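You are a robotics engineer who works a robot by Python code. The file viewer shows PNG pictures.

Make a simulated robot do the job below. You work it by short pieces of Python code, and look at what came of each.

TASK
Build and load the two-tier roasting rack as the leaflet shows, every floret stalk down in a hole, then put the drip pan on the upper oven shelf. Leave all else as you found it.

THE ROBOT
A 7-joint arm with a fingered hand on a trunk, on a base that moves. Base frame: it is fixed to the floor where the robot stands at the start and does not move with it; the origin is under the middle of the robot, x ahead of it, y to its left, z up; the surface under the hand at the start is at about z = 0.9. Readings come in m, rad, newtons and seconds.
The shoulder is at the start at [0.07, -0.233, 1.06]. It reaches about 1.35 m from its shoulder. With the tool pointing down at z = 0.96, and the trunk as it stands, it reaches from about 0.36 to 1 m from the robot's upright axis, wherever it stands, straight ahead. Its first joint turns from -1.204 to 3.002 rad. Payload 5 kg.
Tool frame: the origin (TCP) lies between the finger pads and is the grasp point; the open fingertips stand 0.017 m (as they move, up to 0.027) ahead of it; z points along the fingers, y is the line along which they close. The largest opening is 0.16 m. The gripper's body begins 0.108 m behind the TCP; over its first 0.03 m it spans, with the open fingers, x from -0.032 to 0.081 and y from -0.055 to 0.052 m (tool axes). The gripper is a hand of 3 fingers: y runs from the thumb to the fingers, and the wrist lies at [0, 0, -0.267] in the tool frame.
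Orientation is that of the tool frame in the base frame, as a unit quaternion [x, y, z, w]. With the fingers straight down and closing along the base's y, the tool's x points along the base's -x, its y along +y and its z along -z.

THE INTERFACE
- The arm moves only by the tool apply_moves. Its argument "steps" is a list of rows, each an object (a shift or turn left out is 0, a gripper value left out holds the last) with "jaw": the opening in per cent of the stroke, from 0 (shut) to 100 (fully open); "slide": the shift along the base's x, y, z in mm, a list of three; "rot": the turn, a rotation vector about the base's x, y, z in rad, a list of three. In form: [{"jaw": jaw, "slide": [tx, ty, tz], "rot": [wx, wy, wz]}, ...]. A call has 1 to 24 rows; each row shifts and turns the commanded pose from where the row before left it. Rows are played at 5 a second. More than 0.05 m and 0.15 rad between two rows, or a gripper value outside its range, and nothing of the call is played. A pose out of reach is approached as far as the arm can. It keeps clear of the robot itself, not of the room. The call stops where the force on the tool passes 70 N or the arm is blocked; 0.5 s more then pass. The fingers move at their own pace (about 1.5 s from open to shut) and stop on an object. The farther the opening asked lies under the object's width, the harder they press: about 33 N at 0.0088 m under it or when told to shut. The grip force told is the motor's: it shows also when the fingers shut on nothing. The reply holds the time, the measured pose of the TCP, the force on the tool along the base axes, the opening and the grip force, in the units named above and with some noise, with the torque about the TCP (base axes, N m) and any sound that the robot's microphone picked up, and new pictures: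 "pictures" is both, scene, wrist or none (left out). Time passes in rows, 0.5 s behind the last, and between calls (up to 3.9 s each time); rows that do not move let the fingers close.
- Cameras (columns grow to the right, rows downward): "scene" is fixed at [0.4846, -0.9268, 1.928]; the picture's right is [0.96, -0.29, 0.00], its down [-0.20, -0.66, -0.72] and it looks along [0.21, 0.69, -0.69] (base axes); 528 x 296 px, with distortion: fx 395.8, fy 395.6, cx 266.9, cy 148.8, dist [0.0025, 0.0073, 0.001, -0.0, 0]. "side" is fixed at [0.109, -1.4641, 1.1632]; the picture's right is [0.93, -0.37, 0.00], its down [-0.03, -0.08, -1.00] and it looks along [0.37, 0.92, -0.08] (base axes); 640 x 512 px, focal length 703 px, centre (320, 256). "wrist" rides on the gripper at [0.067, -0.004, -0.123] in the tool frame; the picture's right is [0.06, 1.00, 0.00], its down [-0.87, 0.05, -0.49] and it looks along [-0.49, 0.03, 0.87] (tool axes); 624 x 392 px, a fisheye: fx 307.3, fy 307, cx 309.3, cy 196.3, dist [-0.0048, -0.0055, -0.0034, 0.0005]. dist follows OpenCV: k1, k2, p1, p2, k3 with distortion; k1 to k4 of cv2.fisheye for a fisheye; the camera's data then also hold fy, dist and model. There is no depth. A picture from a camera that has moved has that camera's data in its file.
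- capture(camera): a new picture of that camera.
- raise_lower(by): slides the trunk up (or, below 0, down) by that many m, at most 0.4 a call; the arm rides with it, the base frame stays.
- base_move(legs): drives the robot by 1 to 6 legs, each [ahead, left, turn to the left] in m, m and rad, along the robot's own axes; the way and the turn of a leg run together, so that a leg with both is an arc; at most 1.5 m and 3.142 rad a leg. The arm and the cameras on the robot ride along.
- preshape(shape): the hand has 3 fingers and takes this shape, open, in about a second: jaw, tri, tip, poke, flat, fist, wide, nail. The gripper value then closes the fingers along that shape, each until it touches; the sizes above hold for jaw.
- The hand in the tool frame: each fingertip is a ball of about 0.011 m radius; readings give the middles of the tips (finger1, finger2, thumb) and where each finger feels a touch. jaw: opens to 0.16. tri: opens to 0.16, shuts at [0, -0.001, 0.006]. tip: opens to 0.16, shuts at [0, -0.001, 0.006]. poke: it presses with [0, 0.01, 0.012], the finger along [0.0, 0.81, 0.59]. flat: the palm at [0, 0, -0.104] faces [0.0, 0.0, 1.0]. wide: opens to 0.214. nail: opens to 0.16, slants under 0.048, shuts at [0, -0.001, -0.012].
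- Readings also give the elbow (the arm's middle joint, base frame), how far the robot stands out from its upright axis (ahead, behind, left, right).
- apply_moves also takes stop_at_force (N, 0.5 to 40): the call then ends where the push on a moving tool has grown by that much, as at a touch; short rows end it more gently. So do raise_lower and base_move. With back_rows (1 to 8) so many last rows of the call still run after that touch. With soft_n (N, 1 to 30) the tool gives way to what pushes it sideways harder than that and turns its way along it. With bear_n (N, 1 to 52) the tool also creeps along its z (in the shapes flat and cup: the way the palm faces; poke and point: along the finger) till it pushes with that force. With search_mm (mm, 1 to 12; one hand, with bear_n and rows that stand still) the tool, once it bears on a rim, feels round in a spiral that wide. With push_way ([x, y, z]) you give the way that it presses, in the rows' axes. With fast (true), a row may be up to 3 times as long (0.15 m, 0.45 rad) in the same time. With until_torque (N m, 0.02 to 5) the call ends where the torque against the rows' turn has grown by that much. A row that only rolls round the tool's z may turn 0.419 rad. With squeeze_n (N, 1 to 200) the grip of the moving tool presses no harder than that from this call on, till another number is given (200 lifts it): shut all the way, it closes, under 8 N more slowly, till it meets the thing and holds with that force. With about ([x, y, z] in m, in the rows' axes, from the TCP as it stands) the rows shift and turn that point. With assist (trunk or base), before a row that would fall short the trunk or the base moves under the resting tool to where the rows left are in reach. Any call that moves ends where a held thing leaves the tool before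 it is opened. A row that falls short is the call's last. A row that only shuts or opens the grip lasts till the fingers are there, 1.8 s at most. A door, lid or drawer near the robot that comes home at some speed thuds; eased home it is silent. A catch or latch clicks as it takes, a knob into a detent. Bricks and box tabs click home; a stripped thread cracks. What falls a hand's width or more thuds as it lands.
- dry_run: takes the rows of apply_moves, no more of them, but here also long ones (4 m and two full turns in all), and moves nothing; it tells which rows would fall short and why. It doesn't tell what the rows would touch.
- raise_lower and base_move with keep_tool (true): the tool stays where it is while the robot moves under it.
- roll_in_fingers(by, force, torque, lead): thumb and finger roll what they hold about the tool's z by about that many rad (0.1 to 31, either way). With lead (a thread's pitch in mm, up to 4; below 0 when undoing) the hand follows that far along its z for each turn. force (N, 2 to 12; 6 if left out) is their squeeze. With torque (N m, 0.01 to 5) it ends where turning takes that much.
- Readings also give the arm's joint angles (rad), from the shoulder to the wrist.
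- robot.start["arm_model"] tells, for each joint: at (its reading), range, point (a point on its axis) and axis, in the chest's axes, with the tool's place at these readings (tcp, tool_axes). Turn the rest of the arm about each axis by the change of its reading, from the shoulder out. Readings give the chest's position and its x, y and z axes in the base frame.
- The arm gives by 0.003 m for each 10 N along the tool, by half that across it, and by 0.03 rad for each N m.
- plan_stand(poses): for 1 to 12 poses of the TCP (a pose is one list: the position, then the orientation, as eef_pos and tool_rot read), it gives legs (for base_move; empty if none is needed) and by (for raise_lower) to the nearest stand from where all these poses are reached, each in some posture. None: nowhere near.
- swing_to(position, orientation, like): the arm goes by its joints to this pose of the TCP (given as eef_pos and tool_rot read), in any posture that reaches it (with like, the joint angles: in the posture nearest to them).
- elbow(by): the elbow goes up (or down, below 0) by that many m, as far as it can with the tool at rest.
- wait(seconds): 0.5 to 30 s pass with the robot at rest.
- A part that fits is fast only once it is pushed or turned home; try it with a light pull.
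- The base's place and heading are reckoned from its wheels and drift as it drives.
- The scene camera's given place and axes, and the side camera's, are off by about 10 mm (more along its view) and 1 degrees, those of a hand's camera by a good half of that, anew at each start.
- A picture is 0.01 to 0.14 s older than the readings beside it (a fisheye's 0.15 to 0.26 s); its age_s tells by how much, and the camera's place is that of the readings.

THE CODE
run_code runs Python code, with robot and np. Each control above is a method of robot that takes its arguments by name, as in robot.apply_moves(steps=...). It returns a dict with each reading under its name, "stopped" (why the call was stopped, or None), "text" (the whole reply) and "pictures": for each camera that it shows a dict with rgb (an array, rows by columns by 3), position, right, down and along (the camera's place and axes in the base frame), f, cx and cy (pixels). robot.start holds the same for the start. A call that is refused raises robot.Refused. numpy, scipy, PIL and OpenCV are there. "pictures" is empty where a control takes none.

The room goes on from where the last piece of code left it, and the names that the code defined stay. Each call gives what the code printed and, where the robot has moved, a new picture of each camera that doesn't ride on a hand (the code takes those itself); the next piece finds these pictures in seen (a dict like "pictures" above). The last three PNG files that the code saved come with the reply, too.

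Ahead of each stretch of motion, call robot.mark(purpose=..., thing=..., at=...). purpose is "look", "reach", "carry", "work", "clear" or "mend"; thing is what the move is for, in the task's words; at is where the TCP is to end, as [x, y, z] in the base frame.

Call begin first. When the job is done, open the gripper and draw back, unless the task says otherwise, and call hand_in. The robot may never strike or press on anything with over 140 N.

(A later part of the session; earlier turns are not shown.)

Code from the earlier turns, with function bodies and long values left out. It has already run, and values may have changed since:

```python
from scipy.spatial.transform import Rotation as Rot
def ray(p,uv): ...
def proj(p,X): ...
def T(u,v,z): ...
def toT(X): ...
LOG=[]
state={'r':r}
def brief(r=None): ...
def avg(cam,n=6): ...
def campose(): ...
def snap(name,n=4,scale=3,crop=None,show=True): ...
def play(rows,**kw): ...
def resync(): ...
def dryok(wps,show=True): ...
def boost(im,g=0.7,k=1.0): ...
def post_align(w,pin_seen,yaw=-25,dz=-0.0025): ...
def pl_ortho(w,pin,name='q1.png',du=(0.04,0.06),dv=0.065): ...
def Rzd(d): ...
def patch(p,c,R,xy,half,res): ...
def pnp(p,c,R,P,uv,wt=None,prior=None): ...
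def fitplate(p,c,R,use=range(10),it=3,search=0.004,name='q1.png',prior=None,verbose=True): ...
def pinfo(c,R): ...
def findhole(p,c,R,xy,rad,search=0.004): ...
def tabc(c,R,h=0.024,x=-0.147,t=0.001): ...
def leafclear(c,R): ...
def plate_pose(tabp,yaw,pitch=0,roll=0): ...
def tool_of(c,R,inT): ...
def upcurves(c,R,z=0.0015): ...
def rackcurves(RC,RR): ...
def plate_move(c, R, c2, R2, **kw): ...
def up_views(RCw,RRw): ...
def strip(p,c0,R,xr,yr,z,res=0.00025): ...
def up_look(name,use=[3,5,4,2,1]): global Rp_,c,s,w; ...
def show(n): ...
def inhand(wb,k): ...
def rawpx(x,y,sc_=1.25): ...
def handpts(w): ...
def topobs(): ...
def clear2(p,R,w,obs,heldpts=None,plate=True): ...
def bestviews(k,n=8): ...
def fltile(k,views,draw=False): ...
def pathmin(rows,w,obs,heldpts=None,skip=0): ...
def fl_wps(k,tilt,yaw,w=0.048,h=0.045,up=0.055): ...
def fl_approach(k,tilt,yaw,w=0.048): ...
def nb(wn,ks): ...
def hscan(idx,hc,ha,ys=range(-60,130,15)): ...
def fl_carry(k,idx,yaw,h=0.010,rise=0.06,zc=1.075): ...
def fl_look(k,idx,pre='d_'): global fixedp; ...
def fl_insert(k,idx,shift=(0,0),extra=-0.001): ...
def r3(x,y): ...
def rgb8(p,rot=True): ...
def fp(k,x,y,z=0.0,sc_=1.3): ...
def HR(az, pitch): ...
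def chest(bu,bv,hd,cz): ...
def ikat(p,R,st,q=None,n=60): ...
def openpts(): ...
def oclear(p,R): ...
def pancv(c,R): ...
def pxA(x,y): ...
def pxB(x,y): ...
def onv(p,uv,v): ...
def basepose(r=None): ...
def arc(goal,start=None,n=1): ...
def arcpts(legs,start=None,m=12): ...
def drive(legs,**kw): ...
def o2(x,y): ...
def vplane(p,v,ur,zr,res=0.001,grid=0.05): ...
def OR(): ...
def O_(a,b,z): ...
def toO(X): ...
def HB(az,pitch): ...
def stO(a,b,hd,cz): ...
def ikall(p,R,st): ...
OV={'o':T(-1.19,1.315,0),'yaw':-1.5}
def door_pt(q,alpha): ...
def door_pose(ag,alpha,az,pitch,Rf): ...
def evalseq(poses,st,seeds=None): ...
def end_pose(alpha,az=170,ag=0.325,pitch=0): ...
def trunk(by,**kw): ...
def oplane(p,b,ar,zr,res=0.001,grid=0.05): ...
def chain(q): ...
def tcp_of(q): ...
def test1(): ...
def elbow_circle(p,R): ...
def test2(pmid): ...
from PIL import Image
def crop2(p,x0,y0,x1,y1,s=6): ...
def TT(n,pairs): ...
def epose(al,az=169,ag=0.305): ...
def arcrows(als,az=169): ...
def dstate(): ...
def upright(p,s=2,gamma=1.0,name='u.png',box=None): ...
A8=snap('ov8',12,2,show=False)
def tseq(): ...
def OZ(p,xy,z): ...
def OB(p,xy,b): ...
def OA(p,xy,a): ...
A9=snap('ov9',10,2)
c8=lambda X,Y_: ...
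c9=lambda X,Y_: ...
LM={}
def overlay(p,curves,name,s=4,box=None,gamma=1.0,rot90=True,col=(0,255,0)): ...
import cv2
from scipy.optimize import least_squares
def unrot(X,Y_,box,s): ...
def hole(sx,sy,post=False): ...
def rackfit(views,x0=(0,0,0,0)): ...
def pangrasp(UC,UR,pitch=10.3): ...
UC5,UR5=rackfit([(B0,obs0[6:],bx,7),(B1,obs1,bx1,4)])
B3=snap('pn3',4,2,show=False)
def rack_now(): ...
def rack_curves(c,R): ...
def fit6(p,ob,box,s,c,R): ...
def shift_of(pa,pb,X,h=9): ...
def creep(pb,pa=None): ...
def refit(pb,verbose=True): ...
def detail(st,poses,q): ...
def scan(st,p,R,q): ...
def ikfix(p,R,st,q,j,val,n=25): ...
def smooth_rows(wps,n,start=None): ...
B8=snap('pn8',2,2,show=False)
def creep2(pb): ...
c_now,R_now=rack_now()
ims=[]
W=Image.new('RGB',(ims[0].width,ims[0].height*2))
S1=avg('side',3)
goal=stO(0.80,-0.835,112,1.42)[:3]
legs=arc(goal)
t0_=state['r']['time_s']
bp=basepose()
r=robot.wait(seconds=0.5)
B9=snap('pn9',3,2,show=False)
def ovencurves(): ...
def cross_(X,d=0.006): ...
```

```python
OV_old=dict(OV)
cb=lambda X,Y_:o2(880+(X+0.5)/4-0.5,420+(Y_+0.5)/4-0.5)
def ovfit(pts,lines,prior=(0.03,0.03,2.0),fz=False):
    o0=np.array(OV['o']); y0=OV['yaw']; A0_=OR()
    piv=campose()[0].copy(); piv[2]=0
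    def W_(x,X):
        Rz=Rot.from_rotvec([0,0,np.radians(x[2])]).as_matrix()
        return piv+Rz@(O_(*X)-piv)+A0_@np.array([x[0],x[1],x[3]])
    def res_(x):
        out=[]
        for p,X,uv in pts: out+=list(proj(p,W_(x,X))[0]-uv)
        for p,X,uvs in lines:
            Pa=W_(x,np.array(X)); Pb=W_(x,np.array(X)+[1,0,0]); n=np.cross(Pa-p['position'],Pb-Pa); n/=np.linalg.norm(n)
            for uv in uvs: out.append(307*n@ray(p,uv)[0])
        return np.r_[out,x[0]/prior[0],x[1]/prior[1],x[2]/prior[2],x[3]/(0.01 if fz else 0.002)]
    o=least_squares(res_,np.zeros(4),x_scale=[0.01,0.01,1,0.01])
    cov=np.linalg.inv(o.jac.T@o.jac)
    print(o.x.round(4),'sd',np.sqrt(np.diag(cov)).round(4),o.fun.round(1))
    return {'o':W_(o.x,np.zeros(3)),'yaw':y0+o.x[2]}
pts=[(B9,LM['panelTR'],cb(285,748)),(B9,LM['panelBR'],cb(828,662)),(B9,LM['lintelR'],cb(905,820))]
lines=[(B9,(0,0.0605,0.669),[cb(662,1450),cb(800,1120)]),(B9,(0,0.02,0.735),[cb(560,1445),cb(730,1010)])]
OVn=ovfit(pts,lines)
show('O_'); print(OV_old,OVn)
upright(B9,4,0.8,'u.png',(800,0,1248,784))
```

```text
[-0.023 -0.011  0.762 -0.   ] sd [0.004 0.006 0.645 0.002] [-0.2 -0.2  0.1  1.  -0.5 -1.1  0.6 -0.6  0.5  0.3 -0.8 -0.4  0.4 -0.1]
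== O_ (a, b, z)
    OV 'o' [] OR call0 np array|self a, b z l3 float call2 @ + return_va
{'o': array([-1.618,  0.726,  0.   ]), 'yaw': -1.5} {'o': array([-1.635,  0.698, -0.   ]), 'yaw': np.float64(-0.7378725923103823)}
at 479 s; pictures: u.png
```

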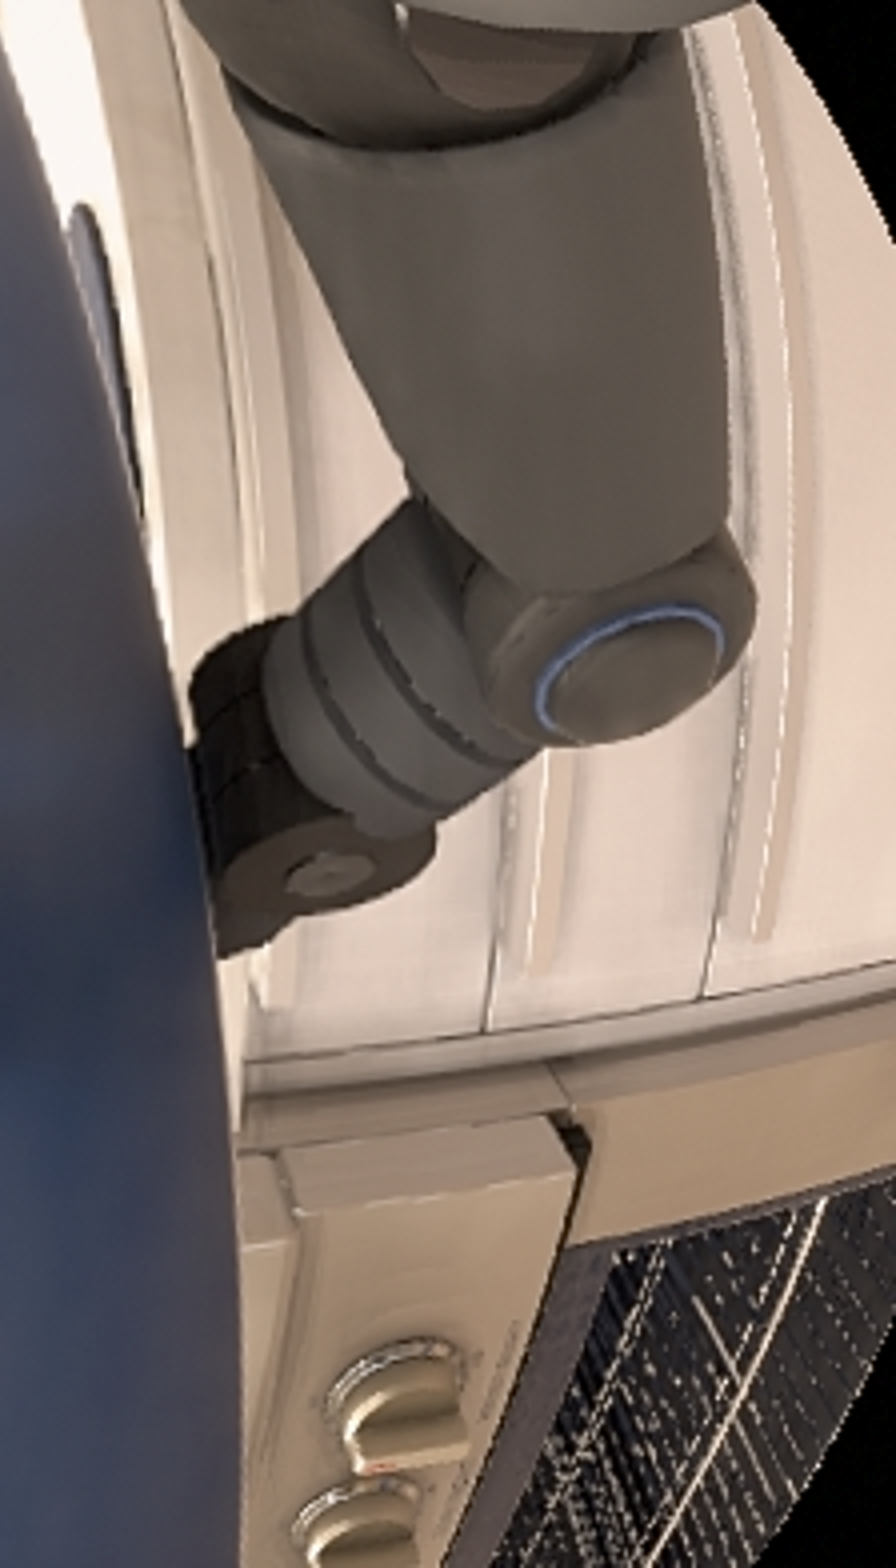

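```python
def linedir(p,uvs):
    D=np.array([ray(p,uv)[0] for uv in uvs]); n=np.linalg.svd(D)[2][-1]
    d=np.cross(n,[0,0,1]); d=toT(d); 
    return np.degrees(np.arctan(d[1]/d[0])),(307*D@n).round(2)
cu=lambda X,Y_:o2(800+(X+0.5)/2-0.5,(Y_+0.5)/2-0.5)
print(linedir(B9,[cu(692,40),cu(728,300),cu(741,760),cu(706,995)]))
print(linedir(B9,[cu(738,10),cu(783,300),cu(790,550),cu(755,935)]))
print('earlier lintel',linedir(A9,[c9(590,255),c9(212,1252)]),linedir(A9,[o2(893,101),o2(747,547)]))
OV.update(OVn)
bp=basepose(); print('base',toO(T(bp[0],bp[1],0)),bp[2]-OV['yaw'])
c_now,R_now=rack_now(); print(toO(c_now), 'tilt',np.degrees(np.arcsin(R_now[2,1])),np.degrees(np.arcsin(R_now[2,0])),toO(campose()[0]))
print(toT(state['cmd'][0]),toT(campose()[0])); show('drive'); show('trunk'); show('resync')
print(robot.dry_run(steps=[{'slide':[0,0,0]}])['text']); print(state['r']['fingertips'],state['r']['eef_pos'])
```

```text
(np.float64(0.9785470862468008), array([ 1.05, -1.57,  0.5 ,  0.08]))
(np.float64(-0.8905171784264562), array([ 0.69, -0.37, -0.96,  0.71]))
earlier lintel (np.float64(-56.48669188166923), array([-0.,  0.])) (np.float64(-1.2984477941980852), array([-0.,  0.]))
base [ 0.812 -0.827  0.   ] 109.33382748801749
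[ 0.648 -0.206  1.052] tilt 1.1205640038620377 -0.04481359966811779 [ 0.693 -0.245  1.015]
[-0.529  1.043  1.021] [-0.527  1.042  1.015]
== drive (legs, **kw)
    robot base_move () 'legs' legs m1 kw dict_merg call1 ->r, r state 'r' -> LOG append|self r call1 pop_top resync call0 pop_top print 'base' basepose call0 'stopped' r 'stopped' [] 't' r 'time_s' [] call6 pop_top r return_va
== trunk (by, **kw)
    robot raise_lower () 'by' by m1 kw dict_merg call1 ->r, r state 'r' -> LOG append|self r call1 pop_top resync call0 pop_top print 'chest' r 'chest position' [] 'stopped' r 'stopped' [] 't' r 'time_s' [] call6 pop_top r return_va
== resync ()
    pose call0 unpack_se ->p1, R1 campose call0 unpack_se ->p2, R2 p1, p2 + 2 / Rot from_matrix|self R1, R2 l2 call1 mean|self call0 as_matrix|self call0 t2 state 'cmd' -> return_co:None
every row is in reach
fingertips at the last pose, as now bent (base frame): [[-0.9, 0.726, 1.065], [-0.891, 0.754, 1.065], [-0.925, 0.75, 0.96]]
[[0.0144, 0.0438, 0.0075], [-0.0154, 0.0446, 0.0068], [0.0006, -0.065, 0.0023]] [-0.9004, 0.7437, 1.0138]
at 482 s; pictures: scene, side
```

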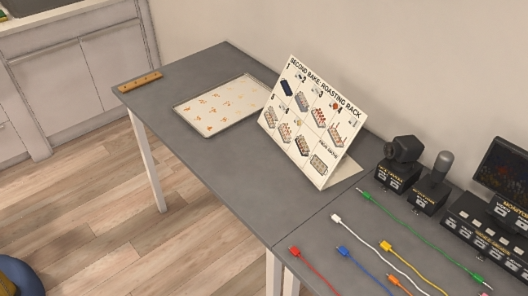

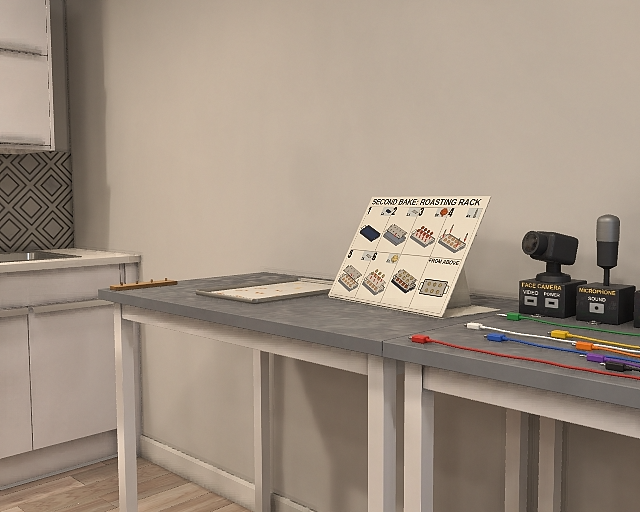

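```python
r=robot.wait(seconds=0.5) if False else state['r']
resync()
pcm,Rcm=state['cmd']
B9b=snap('pn9b',1,2,show=False); REL=refit(B9b)
c_now,R_now=rack_now()
def rackR(tilt,az=90):
    return Rot.from_rotvec(OR()[:,0]*np.radians(tilt)).as_matrix()@Rot.from_rotvec([0,0,np.radians(az-90)]).as_matrix()@OR()
print(np.degrees(Rot.from_matrix(OR().T@R_now).as_euler('ZXY')))
bp=basepose(); ba=toO(T(bp[0],bp[1],0))
qc=np.array(state['r']['joint angles'])
for da in (0.03,0.08,0.13):
    Rt=rackR(5)@REL[1].T
    seq_=[(O_(ba[0]+da,-0.235,1.015),Rt),(O_(ba[0]+da,-0.2,0.97),Rt),(O_(ba[0]+da,0.07,0.96),rackR(1)@REL[1].T),(O_(ba[0]+da,0.15,0.91),HB(90+OV['yaw'],0))]
    print(da,dryok([(p_,R_,0.0) for p_,R_ in seq_]))
    for o in detail((bp[0],bp[1],bp[2],1.42),seq_,qc): print('   ',o)
```

```text
since first lift mm [-0.3  0.6 -4.3] deg [-3.03 -0.07  0.46] match [0.98, 0.98, 0.99, 0.98, 0.93]
tips in rack frame [array([-15.1, -64.7,   8.7]), array([ 14.7, -65.8,   9.4]), array([ -0.8, -41.5, -97.6])]
[49.661  1.028  0.102]
0.03 True
    (array([-0.4 ,  0.29, -0.6 ,  2.17,  0.98,  0.29, -0.1 ]), 0.0, 0.34, array([ 1.2 , -0.81,  0.91]), 0.3)
    (array([-0.38,  0.24, -0.52,  2.05,  0.9 ,  0.32, -0.02]), 0.0, 0.46, array([ 1.17, -0.81,  0.9 ]), 0.29)
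    (array([ 0.01,  0.26, -0.37,  1.72,  0.76,  0.07,  0.14]), 0.0, 0.66, array([ 1.12, -0.6 ,  0.88]), 0.38)
    (array([ 0.11,  0.28, -0.34,  1.64,  0.65, -0.26,  0.19]), 0.0, 0.68, array([ 1.11, -0.54,  0.89]), 0.41)
0.08 True
    (array([-0.45,  0.36, -0.55,  2.2 ,  0.98,  0.28, -0.03]), 0.0, 0.31, array([ 1.24, -0.82,  0.93]), 0.33)
    (array([-0.43,  0.3 , -0.46,  2.08,  0.9 ,  0.31,  0.04]), 0.0, 0.44, array([ 1.21, -0.82,  0.91]), 0.32)
    (array([-0.03,  0.32, -0.33,  1.74,  0.74,  0.06,  0.19]), 0.0, 0.72, array([ 1.15, -0.61,  0.88]), 0.41)
    (array([ 0.07,  0.34, -0.3 ,  1.67,  0.61, -0.26,  0.24]), 0.0, 0.74, array([ 1.15, -0.55,  0.89]), 0.43)
0.13 True
    (array([-0.51,  0.43, -0.49,  2.22,  0.99,  0.27,  0.05]), 0.0, 0.29, array([ 1.29, -0.82,  0.95]), 0.36)
    (array([-0.48,  0.36, -0.4 ,  2.1 ,  0.9 ,  0.3 ,  0.12]), 0.0, 0.42, array([ 1.25, -0.82,  0.93]), 0.36)
    (array([-0.07,  0.38, -0.29,  1.76,  0.72,  0.05,  0.26]), 0.0, 0.74, array([ 1.19, -0.62,  0.89]), 0.44)
    (array([ 0.04,  0.4 , -0.27,  1.69,  0.58, -0.26,  0.31]), 0.0, 0.8, array([ 1.19, -0.56,  0.9 ]), 0.46)
at 485 s; pictures: scene, side
```

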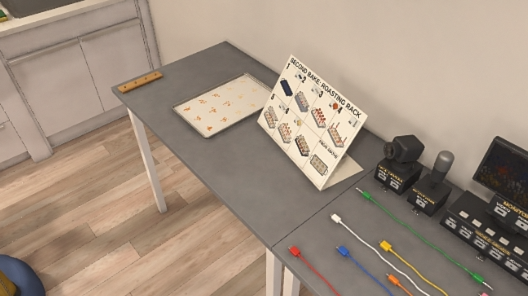

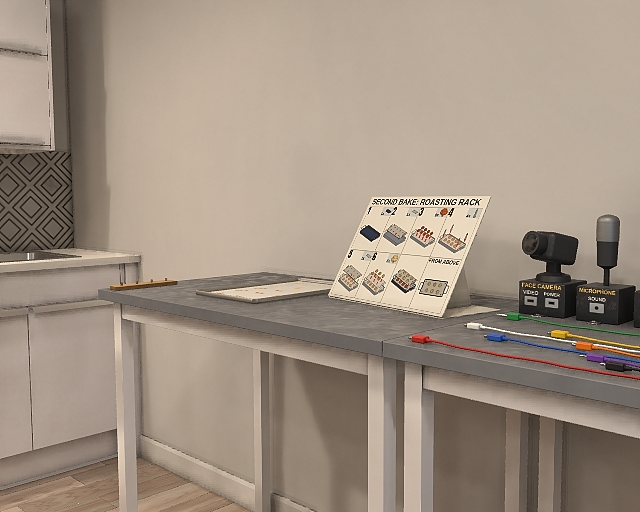

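```python
pc_,Rc_=campose(); state['cmd']=(pc_,Rc_)
Rt=rackR(6)@REL[1].T
pt_=O_(ba[0]+0.06,-0.235,1.015)
rows=smooth_rows([(pt_,Rt)],22)
r=play(rows); brief(r); print(r['fingertips'],r['stands out'],toO(np.array(r['elbow'])))
B10=snap('pn10',2,2); REL=refit(B10)
c_now,R_now=rack_now(); print(toO(c_now),np.degrees(Rot.from_matrix(OR().T@R_now).as_euler('ZXY')))
bp=basepose(); legs=arc(stO(-0.08,-0.825,bp[2]-OV['yaw'],1.42)[:3]); print(legs)
```

```text
t 491.7 uvz [-0.349  1.051  1.014] F [0.0, -1.2, -25.1] M [-1.44, -0.57, 0.03] open 0.0794 grip 32.7 q [-0.305, 0.457, -0.777, 2.166, 1.213, 0.269, -0.03] 
    ['touch: [[0.0158, 0.0357, 0.0036], [-0.0152, 0.0353, 0.0049], [-0.0006, -0.0575, 0.0056]]', "joints allow a turn about the tool's z of: [2.967, -2.967]"]
[[0.0146, 0.0435, 0.0063], [-0.0154, 0.0446, 0.0068], [0.0006, -0.065, 0.0023]] [0.583, 0.28, 0.28, 0.556] [ 1.265 -0.73   0.923]
since first lift mm [-1.1  0.7 -4.4] deg [-3.24 -0.14  0.89] match [0.95, 0.98, 0.98, 0.98, 0.92]
tips in rack frame [array([-15. , -65.8,   8.1]), array([ 15. , -66.1,   9.3]), array([ -0.5, -41.3, -97.6])]
[ 0.87  -0.177  1.057] [ 0.409  5.956 -0.098]
[[0.29754615896619807, 0.8410738608849899, 0.0]]
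at 493 s; pictures: scene, side, pn10.png
```

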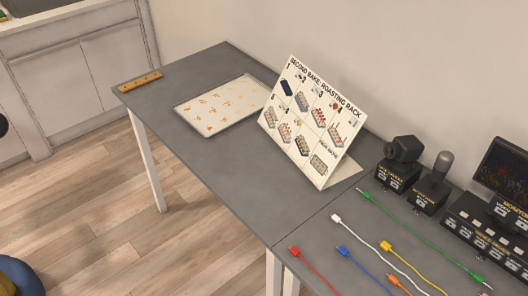

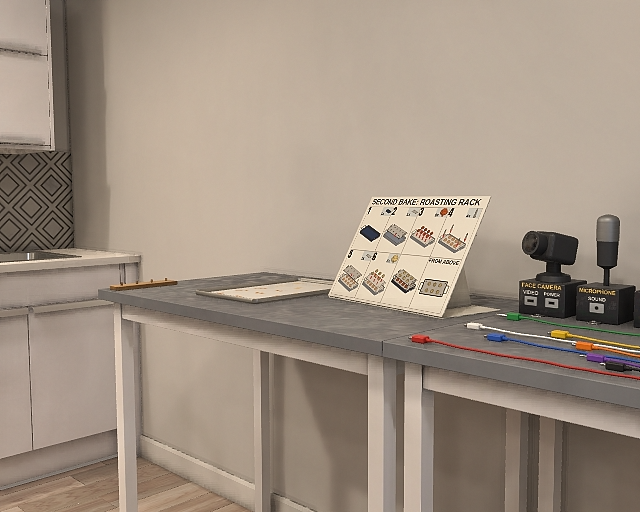

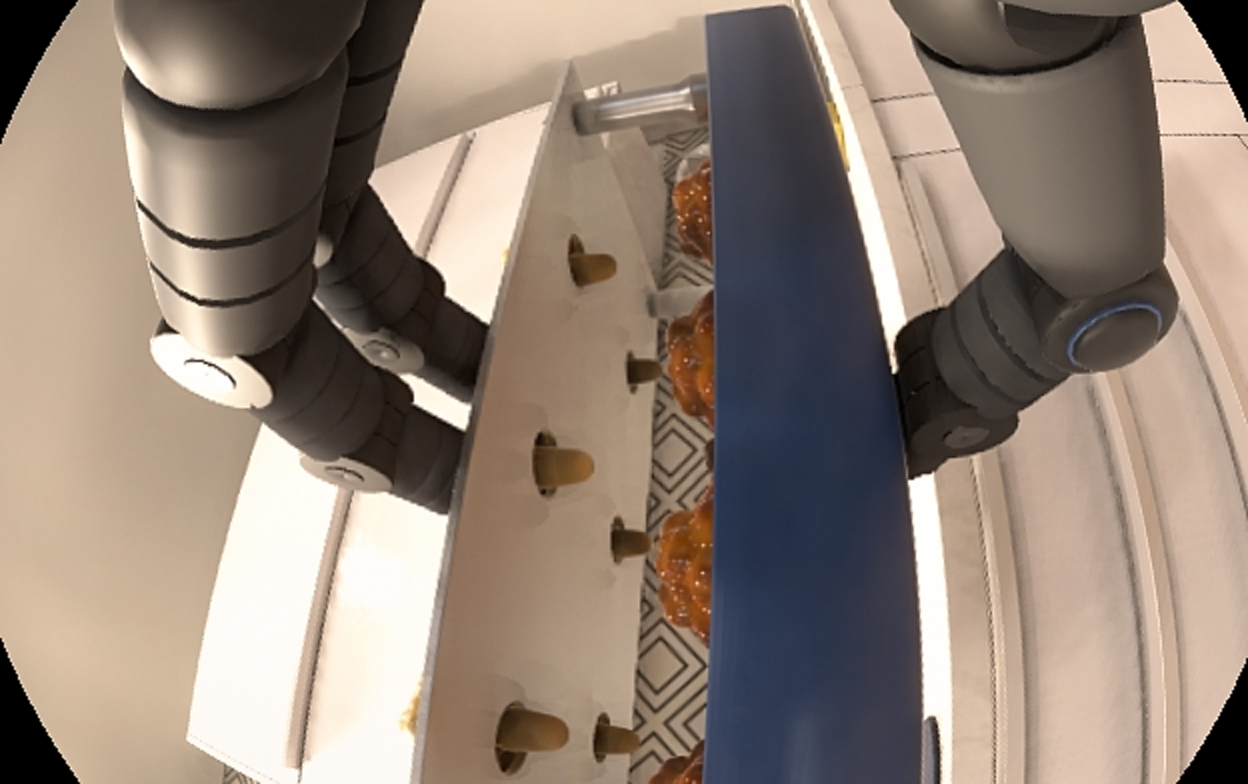

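```python
def trace(p,ptsxy,mode,half=5):
    g=cv2.GaussianBlur(cv2.cvtColor(rgb8(p),cv2.COLOR_RGB2GRAY).astype(np.float32),(0,0),0.7)
    P=np.array(ptsxy,float)/2; f=np.polyfit(P[:,1],P[:,0],2); out=[]
    for y in np.arange(int(P[:,1].min())+1,int(P[:,1].max()),6):
        x0=int(round(np.polyval(f,y))); row=g[y,x0-half-1:x0+half+2]
        s_={'dark':-row,'bright':row,'down':-np.gradient(row),'up':np.gradient(row)}[mode]
        i=1+np.argmax(s_[1:-1]); den=s_[i-1]-2*s_[i]+s_[i+1]; dx=0.5*(s_[i-1]-s_[i+1])/den if den<0 else 0
        out.append(np.array([623-(x0-half-1+i+dx),391-y]))
    return out
for nm,pp_l,md in [('counter',[(815,5),(865,160),(935,480),(952,700)],'down'),('handle',[(1105,380),(1150,560),(1165,770)],'bright')]:
    a_l,e_l=linedir(B10,trace(B10,pp_l,md,3)); print(nm,round(a_l,2),np.abs(e_l).max(),e_l.std().round(2))
for nm,pp_l,md in [('handle9',[(1169,8),(1191,150),(1195,275),(1178,465)],'bright')]:
    a_l,e_l=linedir(B9,trace(B9,pp_l,md,2)); print(nm,round(a_l,2),np.abs(e_l).max(),e_l.std().round(2))
print(OV['yaw'])
```

```text
counter -0.43 5.37 1.36
handle 0.77 1.23 0.3
handle9 -0.0 0.71 0.28
-0.7378725923103823
at 493 s; pictures: none, as the robot has not moved
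```

```python
bp=basepose(); legs=arc(stO(-0.08,-0.829,bp[2]-OV['yaw'],1.42)[:3]); print(legs)
t0_=state['r']['time_s']
r=drive(legs,stop_at_force=25); brief(r); print(r['fingertips'],r['time_s']-t0_)
r=robot.wait(seconds=0.8); state['r']=r; LOG.append(r); brief(r)
B11=snap('pn11',3,2)
REL=refit(B11)
bp=basepose(); print(toO(T(bp[0],bp[1],0)),bp[2]-OV['yaw'])
c_now,R_now=rack_now(); print(toO(c_now),np.degrees(Rot.from_matrix(OR().T@R_now).as_euler('ZXY')))
overlay(B11,ovencurves()+sum([cross_(LM[k]) for k in ('panelBR','panelTR')],[]),'o.png',4,(780,0,1248,784),gamma=0.8,rot90=False);
```

```text
[[0.29377173636195714, 0.8423981471095635, 0.0]]
base [ -1.319   0.46  109.112] stopped None t 513.0
t 513.0 uvz [-1.254  1.055  1.014] F [-0.3, 0.0, -24.8] M [-1.45, -0.63, -0.01] open 0.0795 grip 33.0 q [-0.307, 0.457, -0.777, 2.168, 1.215, 0.269, -0.03] 
    ['touch: [[0.0151, 0.0358, 0.0042], [-0.0158, 0.0361, 0.0051], [-0.0002, -0.0572, 0.0046]]']
[[0.0146, 0.0435, 0.0063], [-0.0154, 0.0446, 0.0068], [0.0006, -0.065, 0.0023]] 21.30000000000001
t 514.1 uvz [-1.256  1.052  1.01 ] F [0.3, 0.5, -25.0] M [-1.39, -0.62, 0.01] open 0.0793 grip 32.6 q [-0.316, 0.456, -0.777, 2.187, 1.21, 0.223, -0.047] 
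    ['mean force: [0.23, -0.3, -24.88]', 'touch: [[0.0151, 0.0363, 0.0037], [-0.0148, 0.0359, 0.0057], [0.0002, -0.0578, 0.0048]]']
since first lift mm [-0.6  1.8 -4.5] deg [-3.54  0.12  0.25] match [0.88, 0.98, 0.94, 0.96, 0.9]
tips in rack frame [array([-14.8, -67.2,   7.6]), array([ 15.2, -67.1,   9. ]), array([ -0.1, -41.9, -97.9])]
[-0.091 -0.837  0.   ] 109.84948950363521
[-0.036 -0.183  1.049] [0.284 2.841 0.209]
at 516 s; pictures: scene, side, pn11.png, o.png
```

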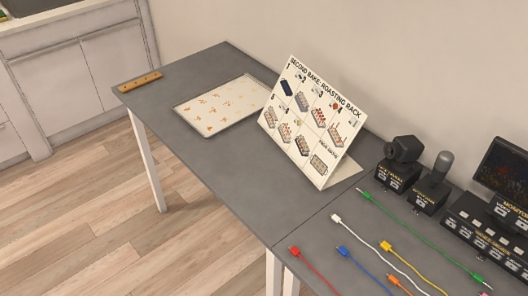

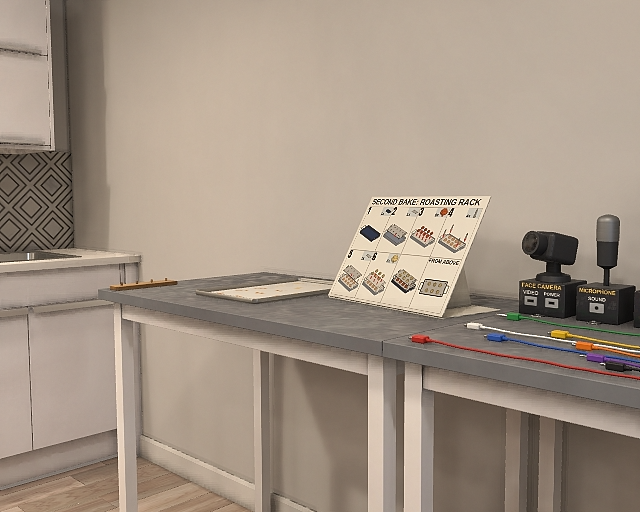

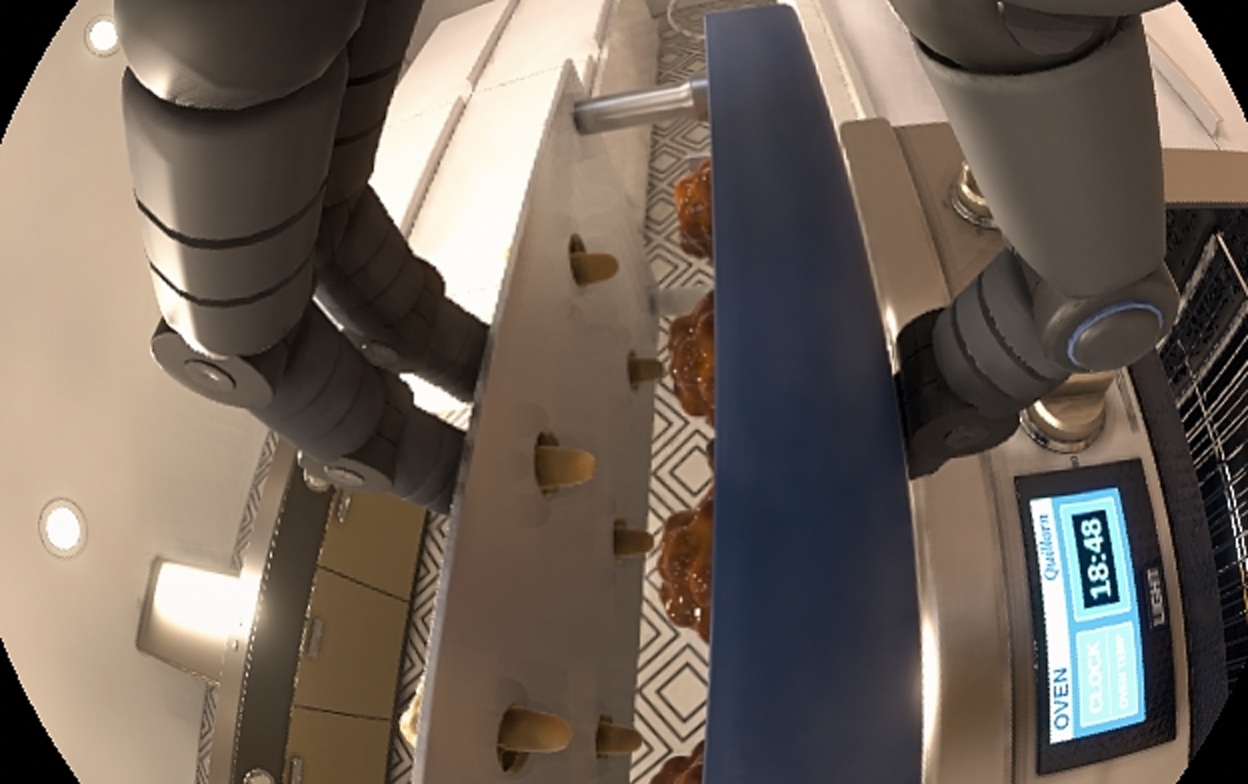

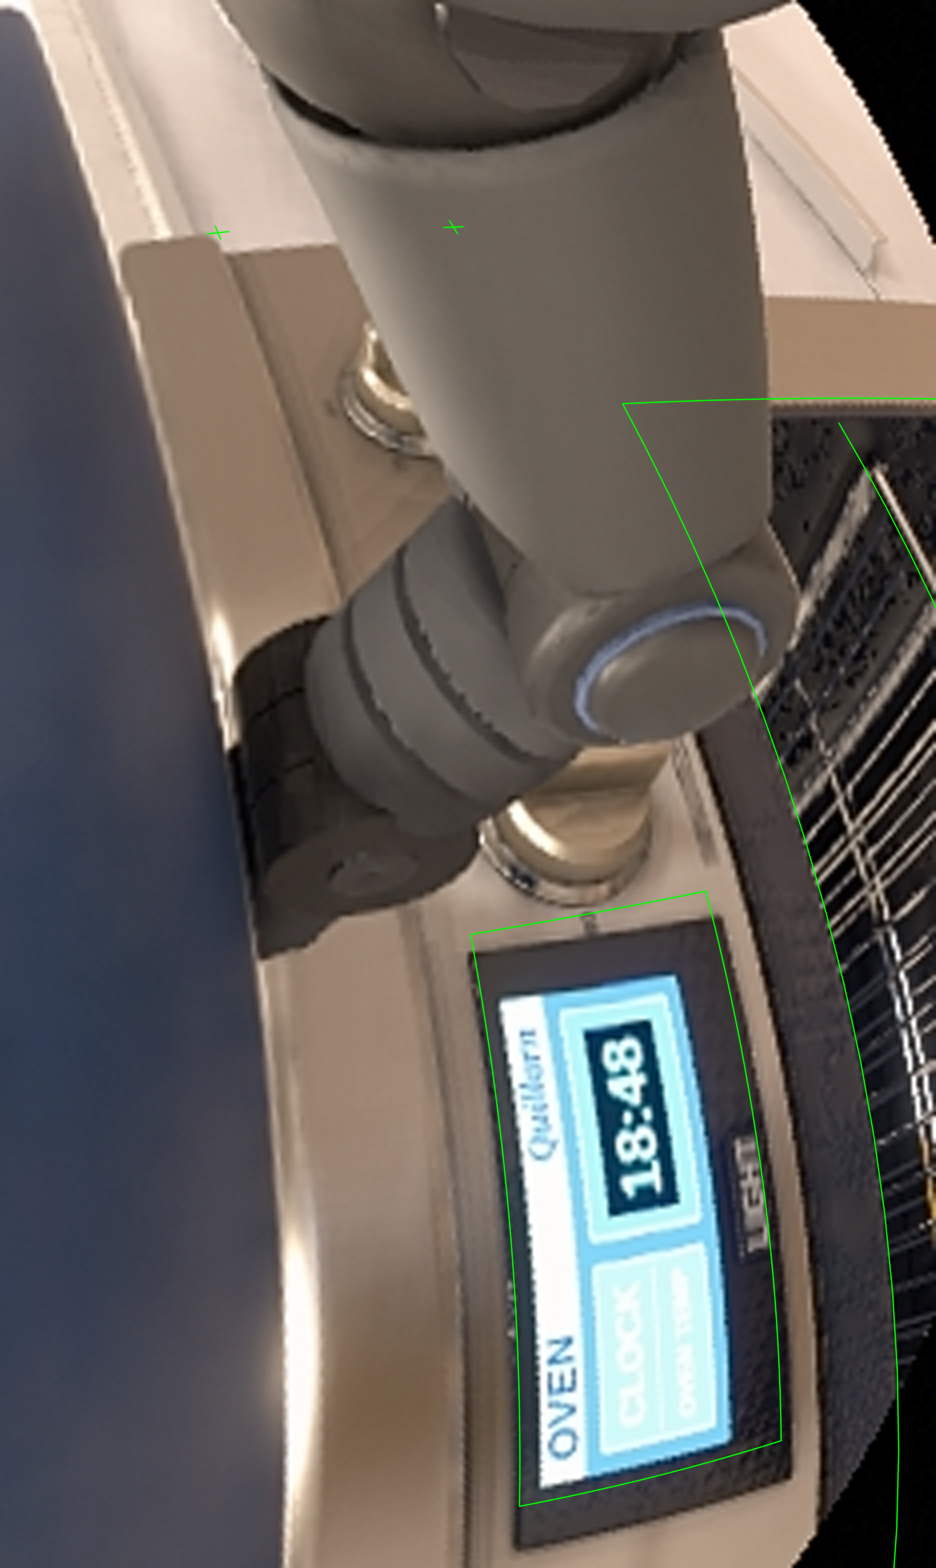

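```python
c11=lambda X,Y_:o2(780+(X+0.5)/2-0.5,(Y_+0.5)/2-0.5)
pts=[(B11,np.array([0.044,0.016,0.846]),c11(470,951)),(B11,LM['dispBR'],c11(722,918)),(B11,LM['dispBL'],c11(792,1480)),(B11,np.array([-0.141,0.017,0.844]),c11(514,1550)),(B11,LM['panelTR'],c11(228,253))]
lines=[(B11,(0,0.0605,0.669),[c11(757,705),c11(838,965),c11(893,1300)])]
OVn=ovfit(pts,lines,fz=True); OV.update({'o':np.r_[OVn['o'][:2],0.0],'yaw':OVn['yaw']})
bp=basepose(); print(toO(T(bp[0],bp[1],0)),bp[2]-OV['yaw'])
c_now,R_now=rack_now(); print(toO(c_now),np.degrees(Rot.from_matrix(OR().T@R_now).as_euler('ZXY')))
far_b=toO(c_now+R_now@np.array([0,0.082,-0.0885]))[1]; print('far edge b',far_b)
assert far_b<-0.07
pc_,Rc_=campose(); state['cmd']=(pc_,Rc_)
r=play(smooth_rows([(pc_+[0,0,-0.035],rackR(6.5)@REL[1].T)],8)); brief(r)
r=trunk(-0.39,stop_at_force=20); brief(r); print(r['fingertips'])
r=robot.wait(seconds=0.8); state['r']=r; LOG.append(r); brief(r)
B12=snap('pn12',4,2)
REL=refit(B12)
c_now,R_now=rack_now(); print(toO(c_now),np.degrees(Rot.from_matrix(OR().T@R_now).as_euler('ZXY')),toO(np.array(r['elbow'])))
overlay(B12,ovencurves()+sum([cross_(LM[k]) for k in ('panelBR','panelTR')],[]),'o.png',3,None,gamma=0.6,rot90=True);
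```

```text
[-0.009 -0.004  0.799  0.001] sd [0.002 0.002 0.368 0.001] [-0.1 -1.8  1.9  0.5  1.1  0.4 -2.3  0.1  1.7  0.3 -0.5 -0.5 -0.5 -0.3 -0.1  0.4  0.1]
[-0.09  -0.833  0.   ] 109.05040445379707
[-0.026 -0.18   1.048] [-0.515  2.843  0.208]
far edge b -0.0933840381087429
t 520.0 uvz [-1.256  1.053  0.973] F [1.0, 0.0, -25.4] M [-1.42, -0.68, -0.01] open 0.0793 grip 32.9 q [-0.344, 0.415, -0.719, 2.073, 1.164, 0.344, 0.044] 
    ['touch: [[0.0148, 0.0356, 0.0038], [-0.0156, 0.0354, 0.005], [-0.0003, -0.0563, 0.0047]]', "joints allow a turn about the tool's z of: [2.967, -2.967]"]
chest [-1.3889, -0.1015, 1.0345] stopped None t 544.9
t 544.9 uvz [-1.255  1.053  0.585] F [-0.3, -0.1, -24.8] M [-1.42, -0.66, 0.03] open 0.0797 grip 32.9 q [-0.347, 0.414, -0.712, 2.068, 1.161, 0.346, 0.049] 
    ['touch: [[0.0145, 0.0361, 0.0042], [-0.0152, 0.0356, 0.0056], [-0.0003, -0.058, 0.0053]]']
[[0.0146, 0.0435, 0.0063], [-0.0154, 0.0446, 0.0068], [0.0006, -0.065, 0.0023]]
t 546.0 uvz [-1.255  1.053  0.585] F [-0.3, 0.2, -25.8] M [-1.46, -0.66, 0.01] open 0.0797 grip 33.3 q [-0.347, 0.414, -0.712, 2.068, 1.161, 0.346, 0.049] 
    ['mean force: [-0.05, -0.01, -24.96]', 'touch: [[0.0148, 0.0357, 0.0038], [-0.0153, 0.0354, 0.005], [-0.0001, -0.0581, 0.0043]]']
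since first lift mm [-1.2  2.5 -5.3] deg [-4.53  0.2   0.58] match [0.82, 0.96, 0.89, 0.92, 0.86]
tips in rack frame [array([-14.7, -68. ,   7.2]), array([ 15.3, -68.1,   8.6]), array([  0.4, -40.9, -97.8])]
[-0.027 -0.183  0.627] [ 0.223  5.599 -0.113] [ 0.351 -0.763  0.534]
at 547 s; pictures: scene, side, pn12.png, o.png
```

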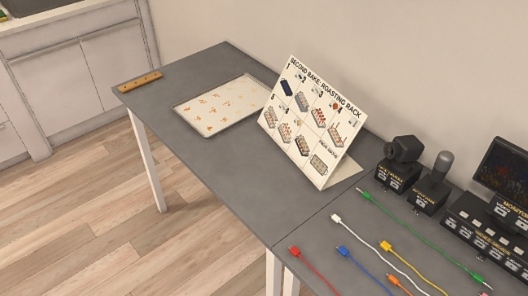

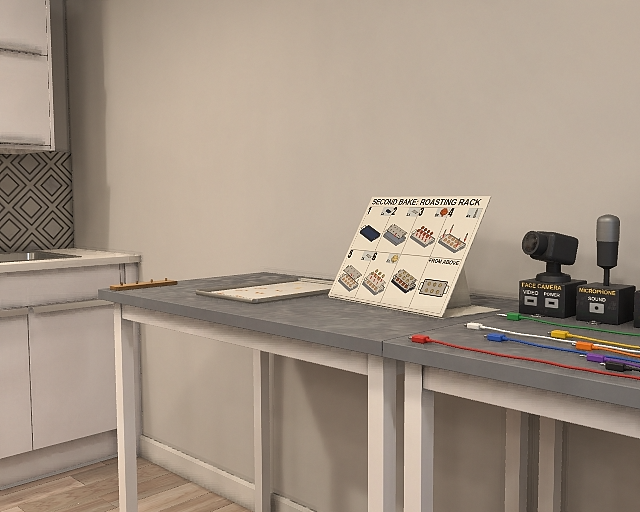

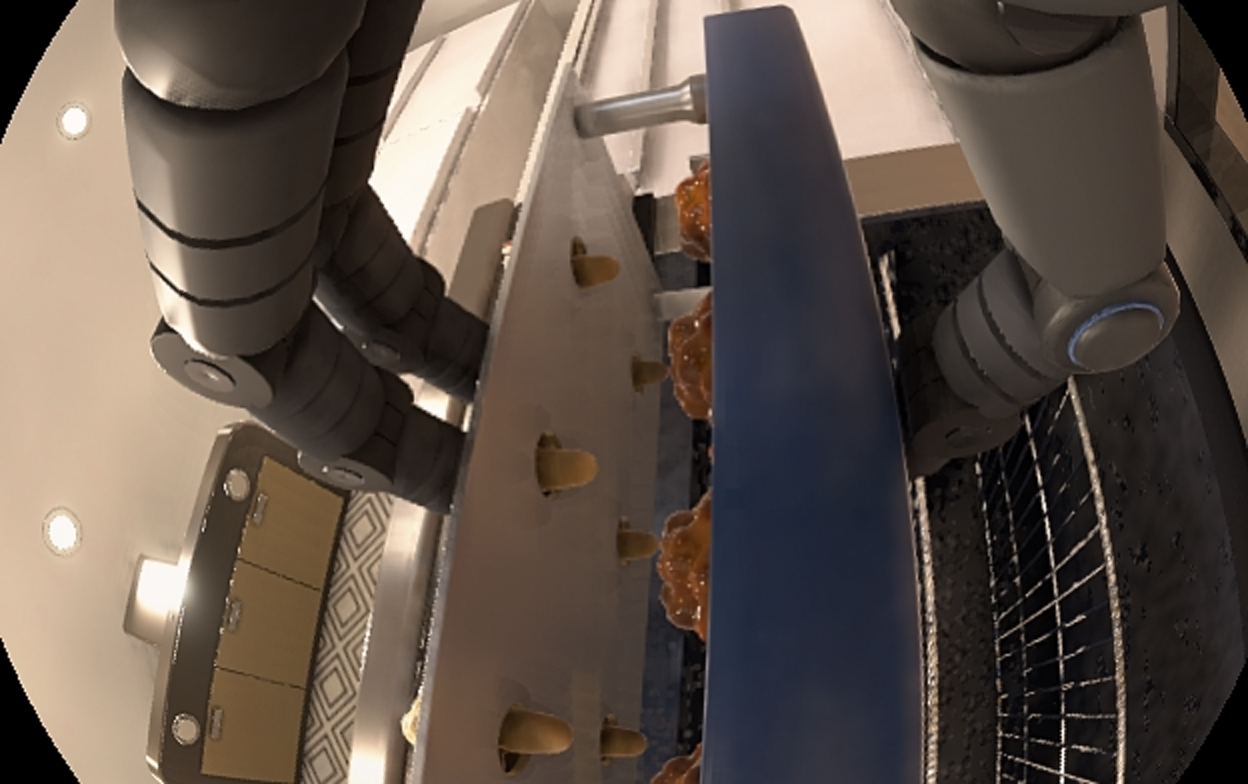

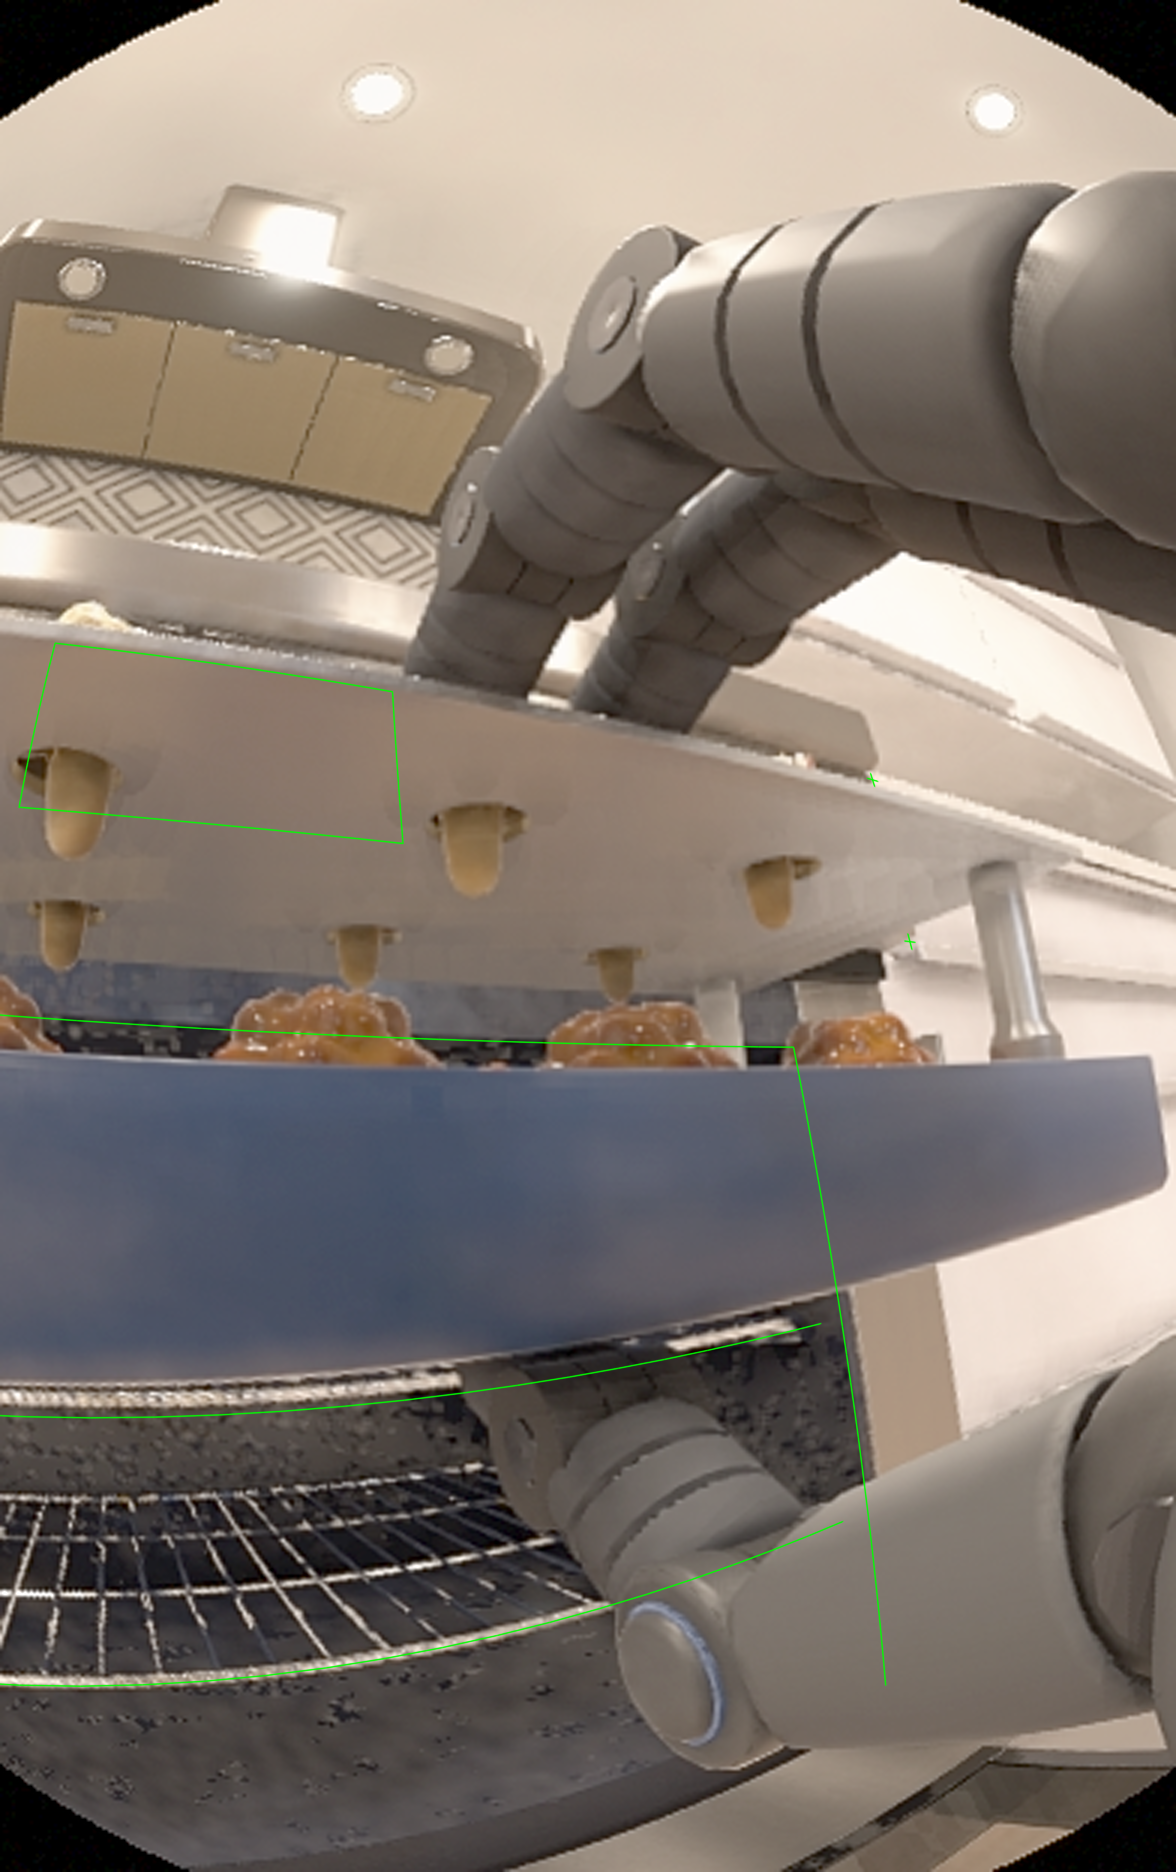

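```python
def bz(p,uv,ov=None):
    global OV
    sv=dict(OV)
    if ov: OV.update(ov)
    P0=toO(p['position']); D=toO(p['position']+ray(p,uv)[0])-P0
    OV.update(sv)
    return P0[1:],D[1:]/np.linalg.norm(D[1:])
def inter(ls):
    A=np.zeros((2,2)); b=np.zeros(2)
    for P0,D in ls:
        M=np.eye(2)-np.outer(D,D); A+=M; b+=M@P0
    X=np.linalg.solve(A,b); return X.round(4),[round(float((X-P0)[0]*D[1]-(X-P0)[1]*D[0])*1000,1) for P0,D in ls]
l11=bz(B11,c11(905,525)); l8=bz(A8,o2(722,275),OV_old); l8b=bz(A8,o2(742,155),OV_old)
for nm,x in [('top',926),('mid',931),('low',936)]:
    l12=bz(B12,o2(x,650)); print(nm,inter([l11,l12]),inter([l11,l12,l8,l8b]))
print('lintel',inter([bz(B11,c11(838,965)),bz(B12,o2(686,660))]))
I1=overlay(B12,[],None,10,(880,440,1150,784),gamma=0.6); I1.save('o.png')
```

```text
top (array([0.08 , 0.504]), [-0.0, -0.0]) (array([0.083, 0.5  ]), [0.4, 3.6, -0.5, -3.3])
mid (array([0.084, 0.5  ]), [0.0, -0.0]) (array([0.085, 0.499]), [0.1, 1.4, 0.6, -2.2])
low (array([0.087, 0.496]), [0.0, -0.0]) (array([0.086, 0.497]), [-0.0, -0.8, 1.8, -1.0])
lintel (array([0.064, 0.669]), [0.0, 0.0])
at 547 s; pictures: o.png
```

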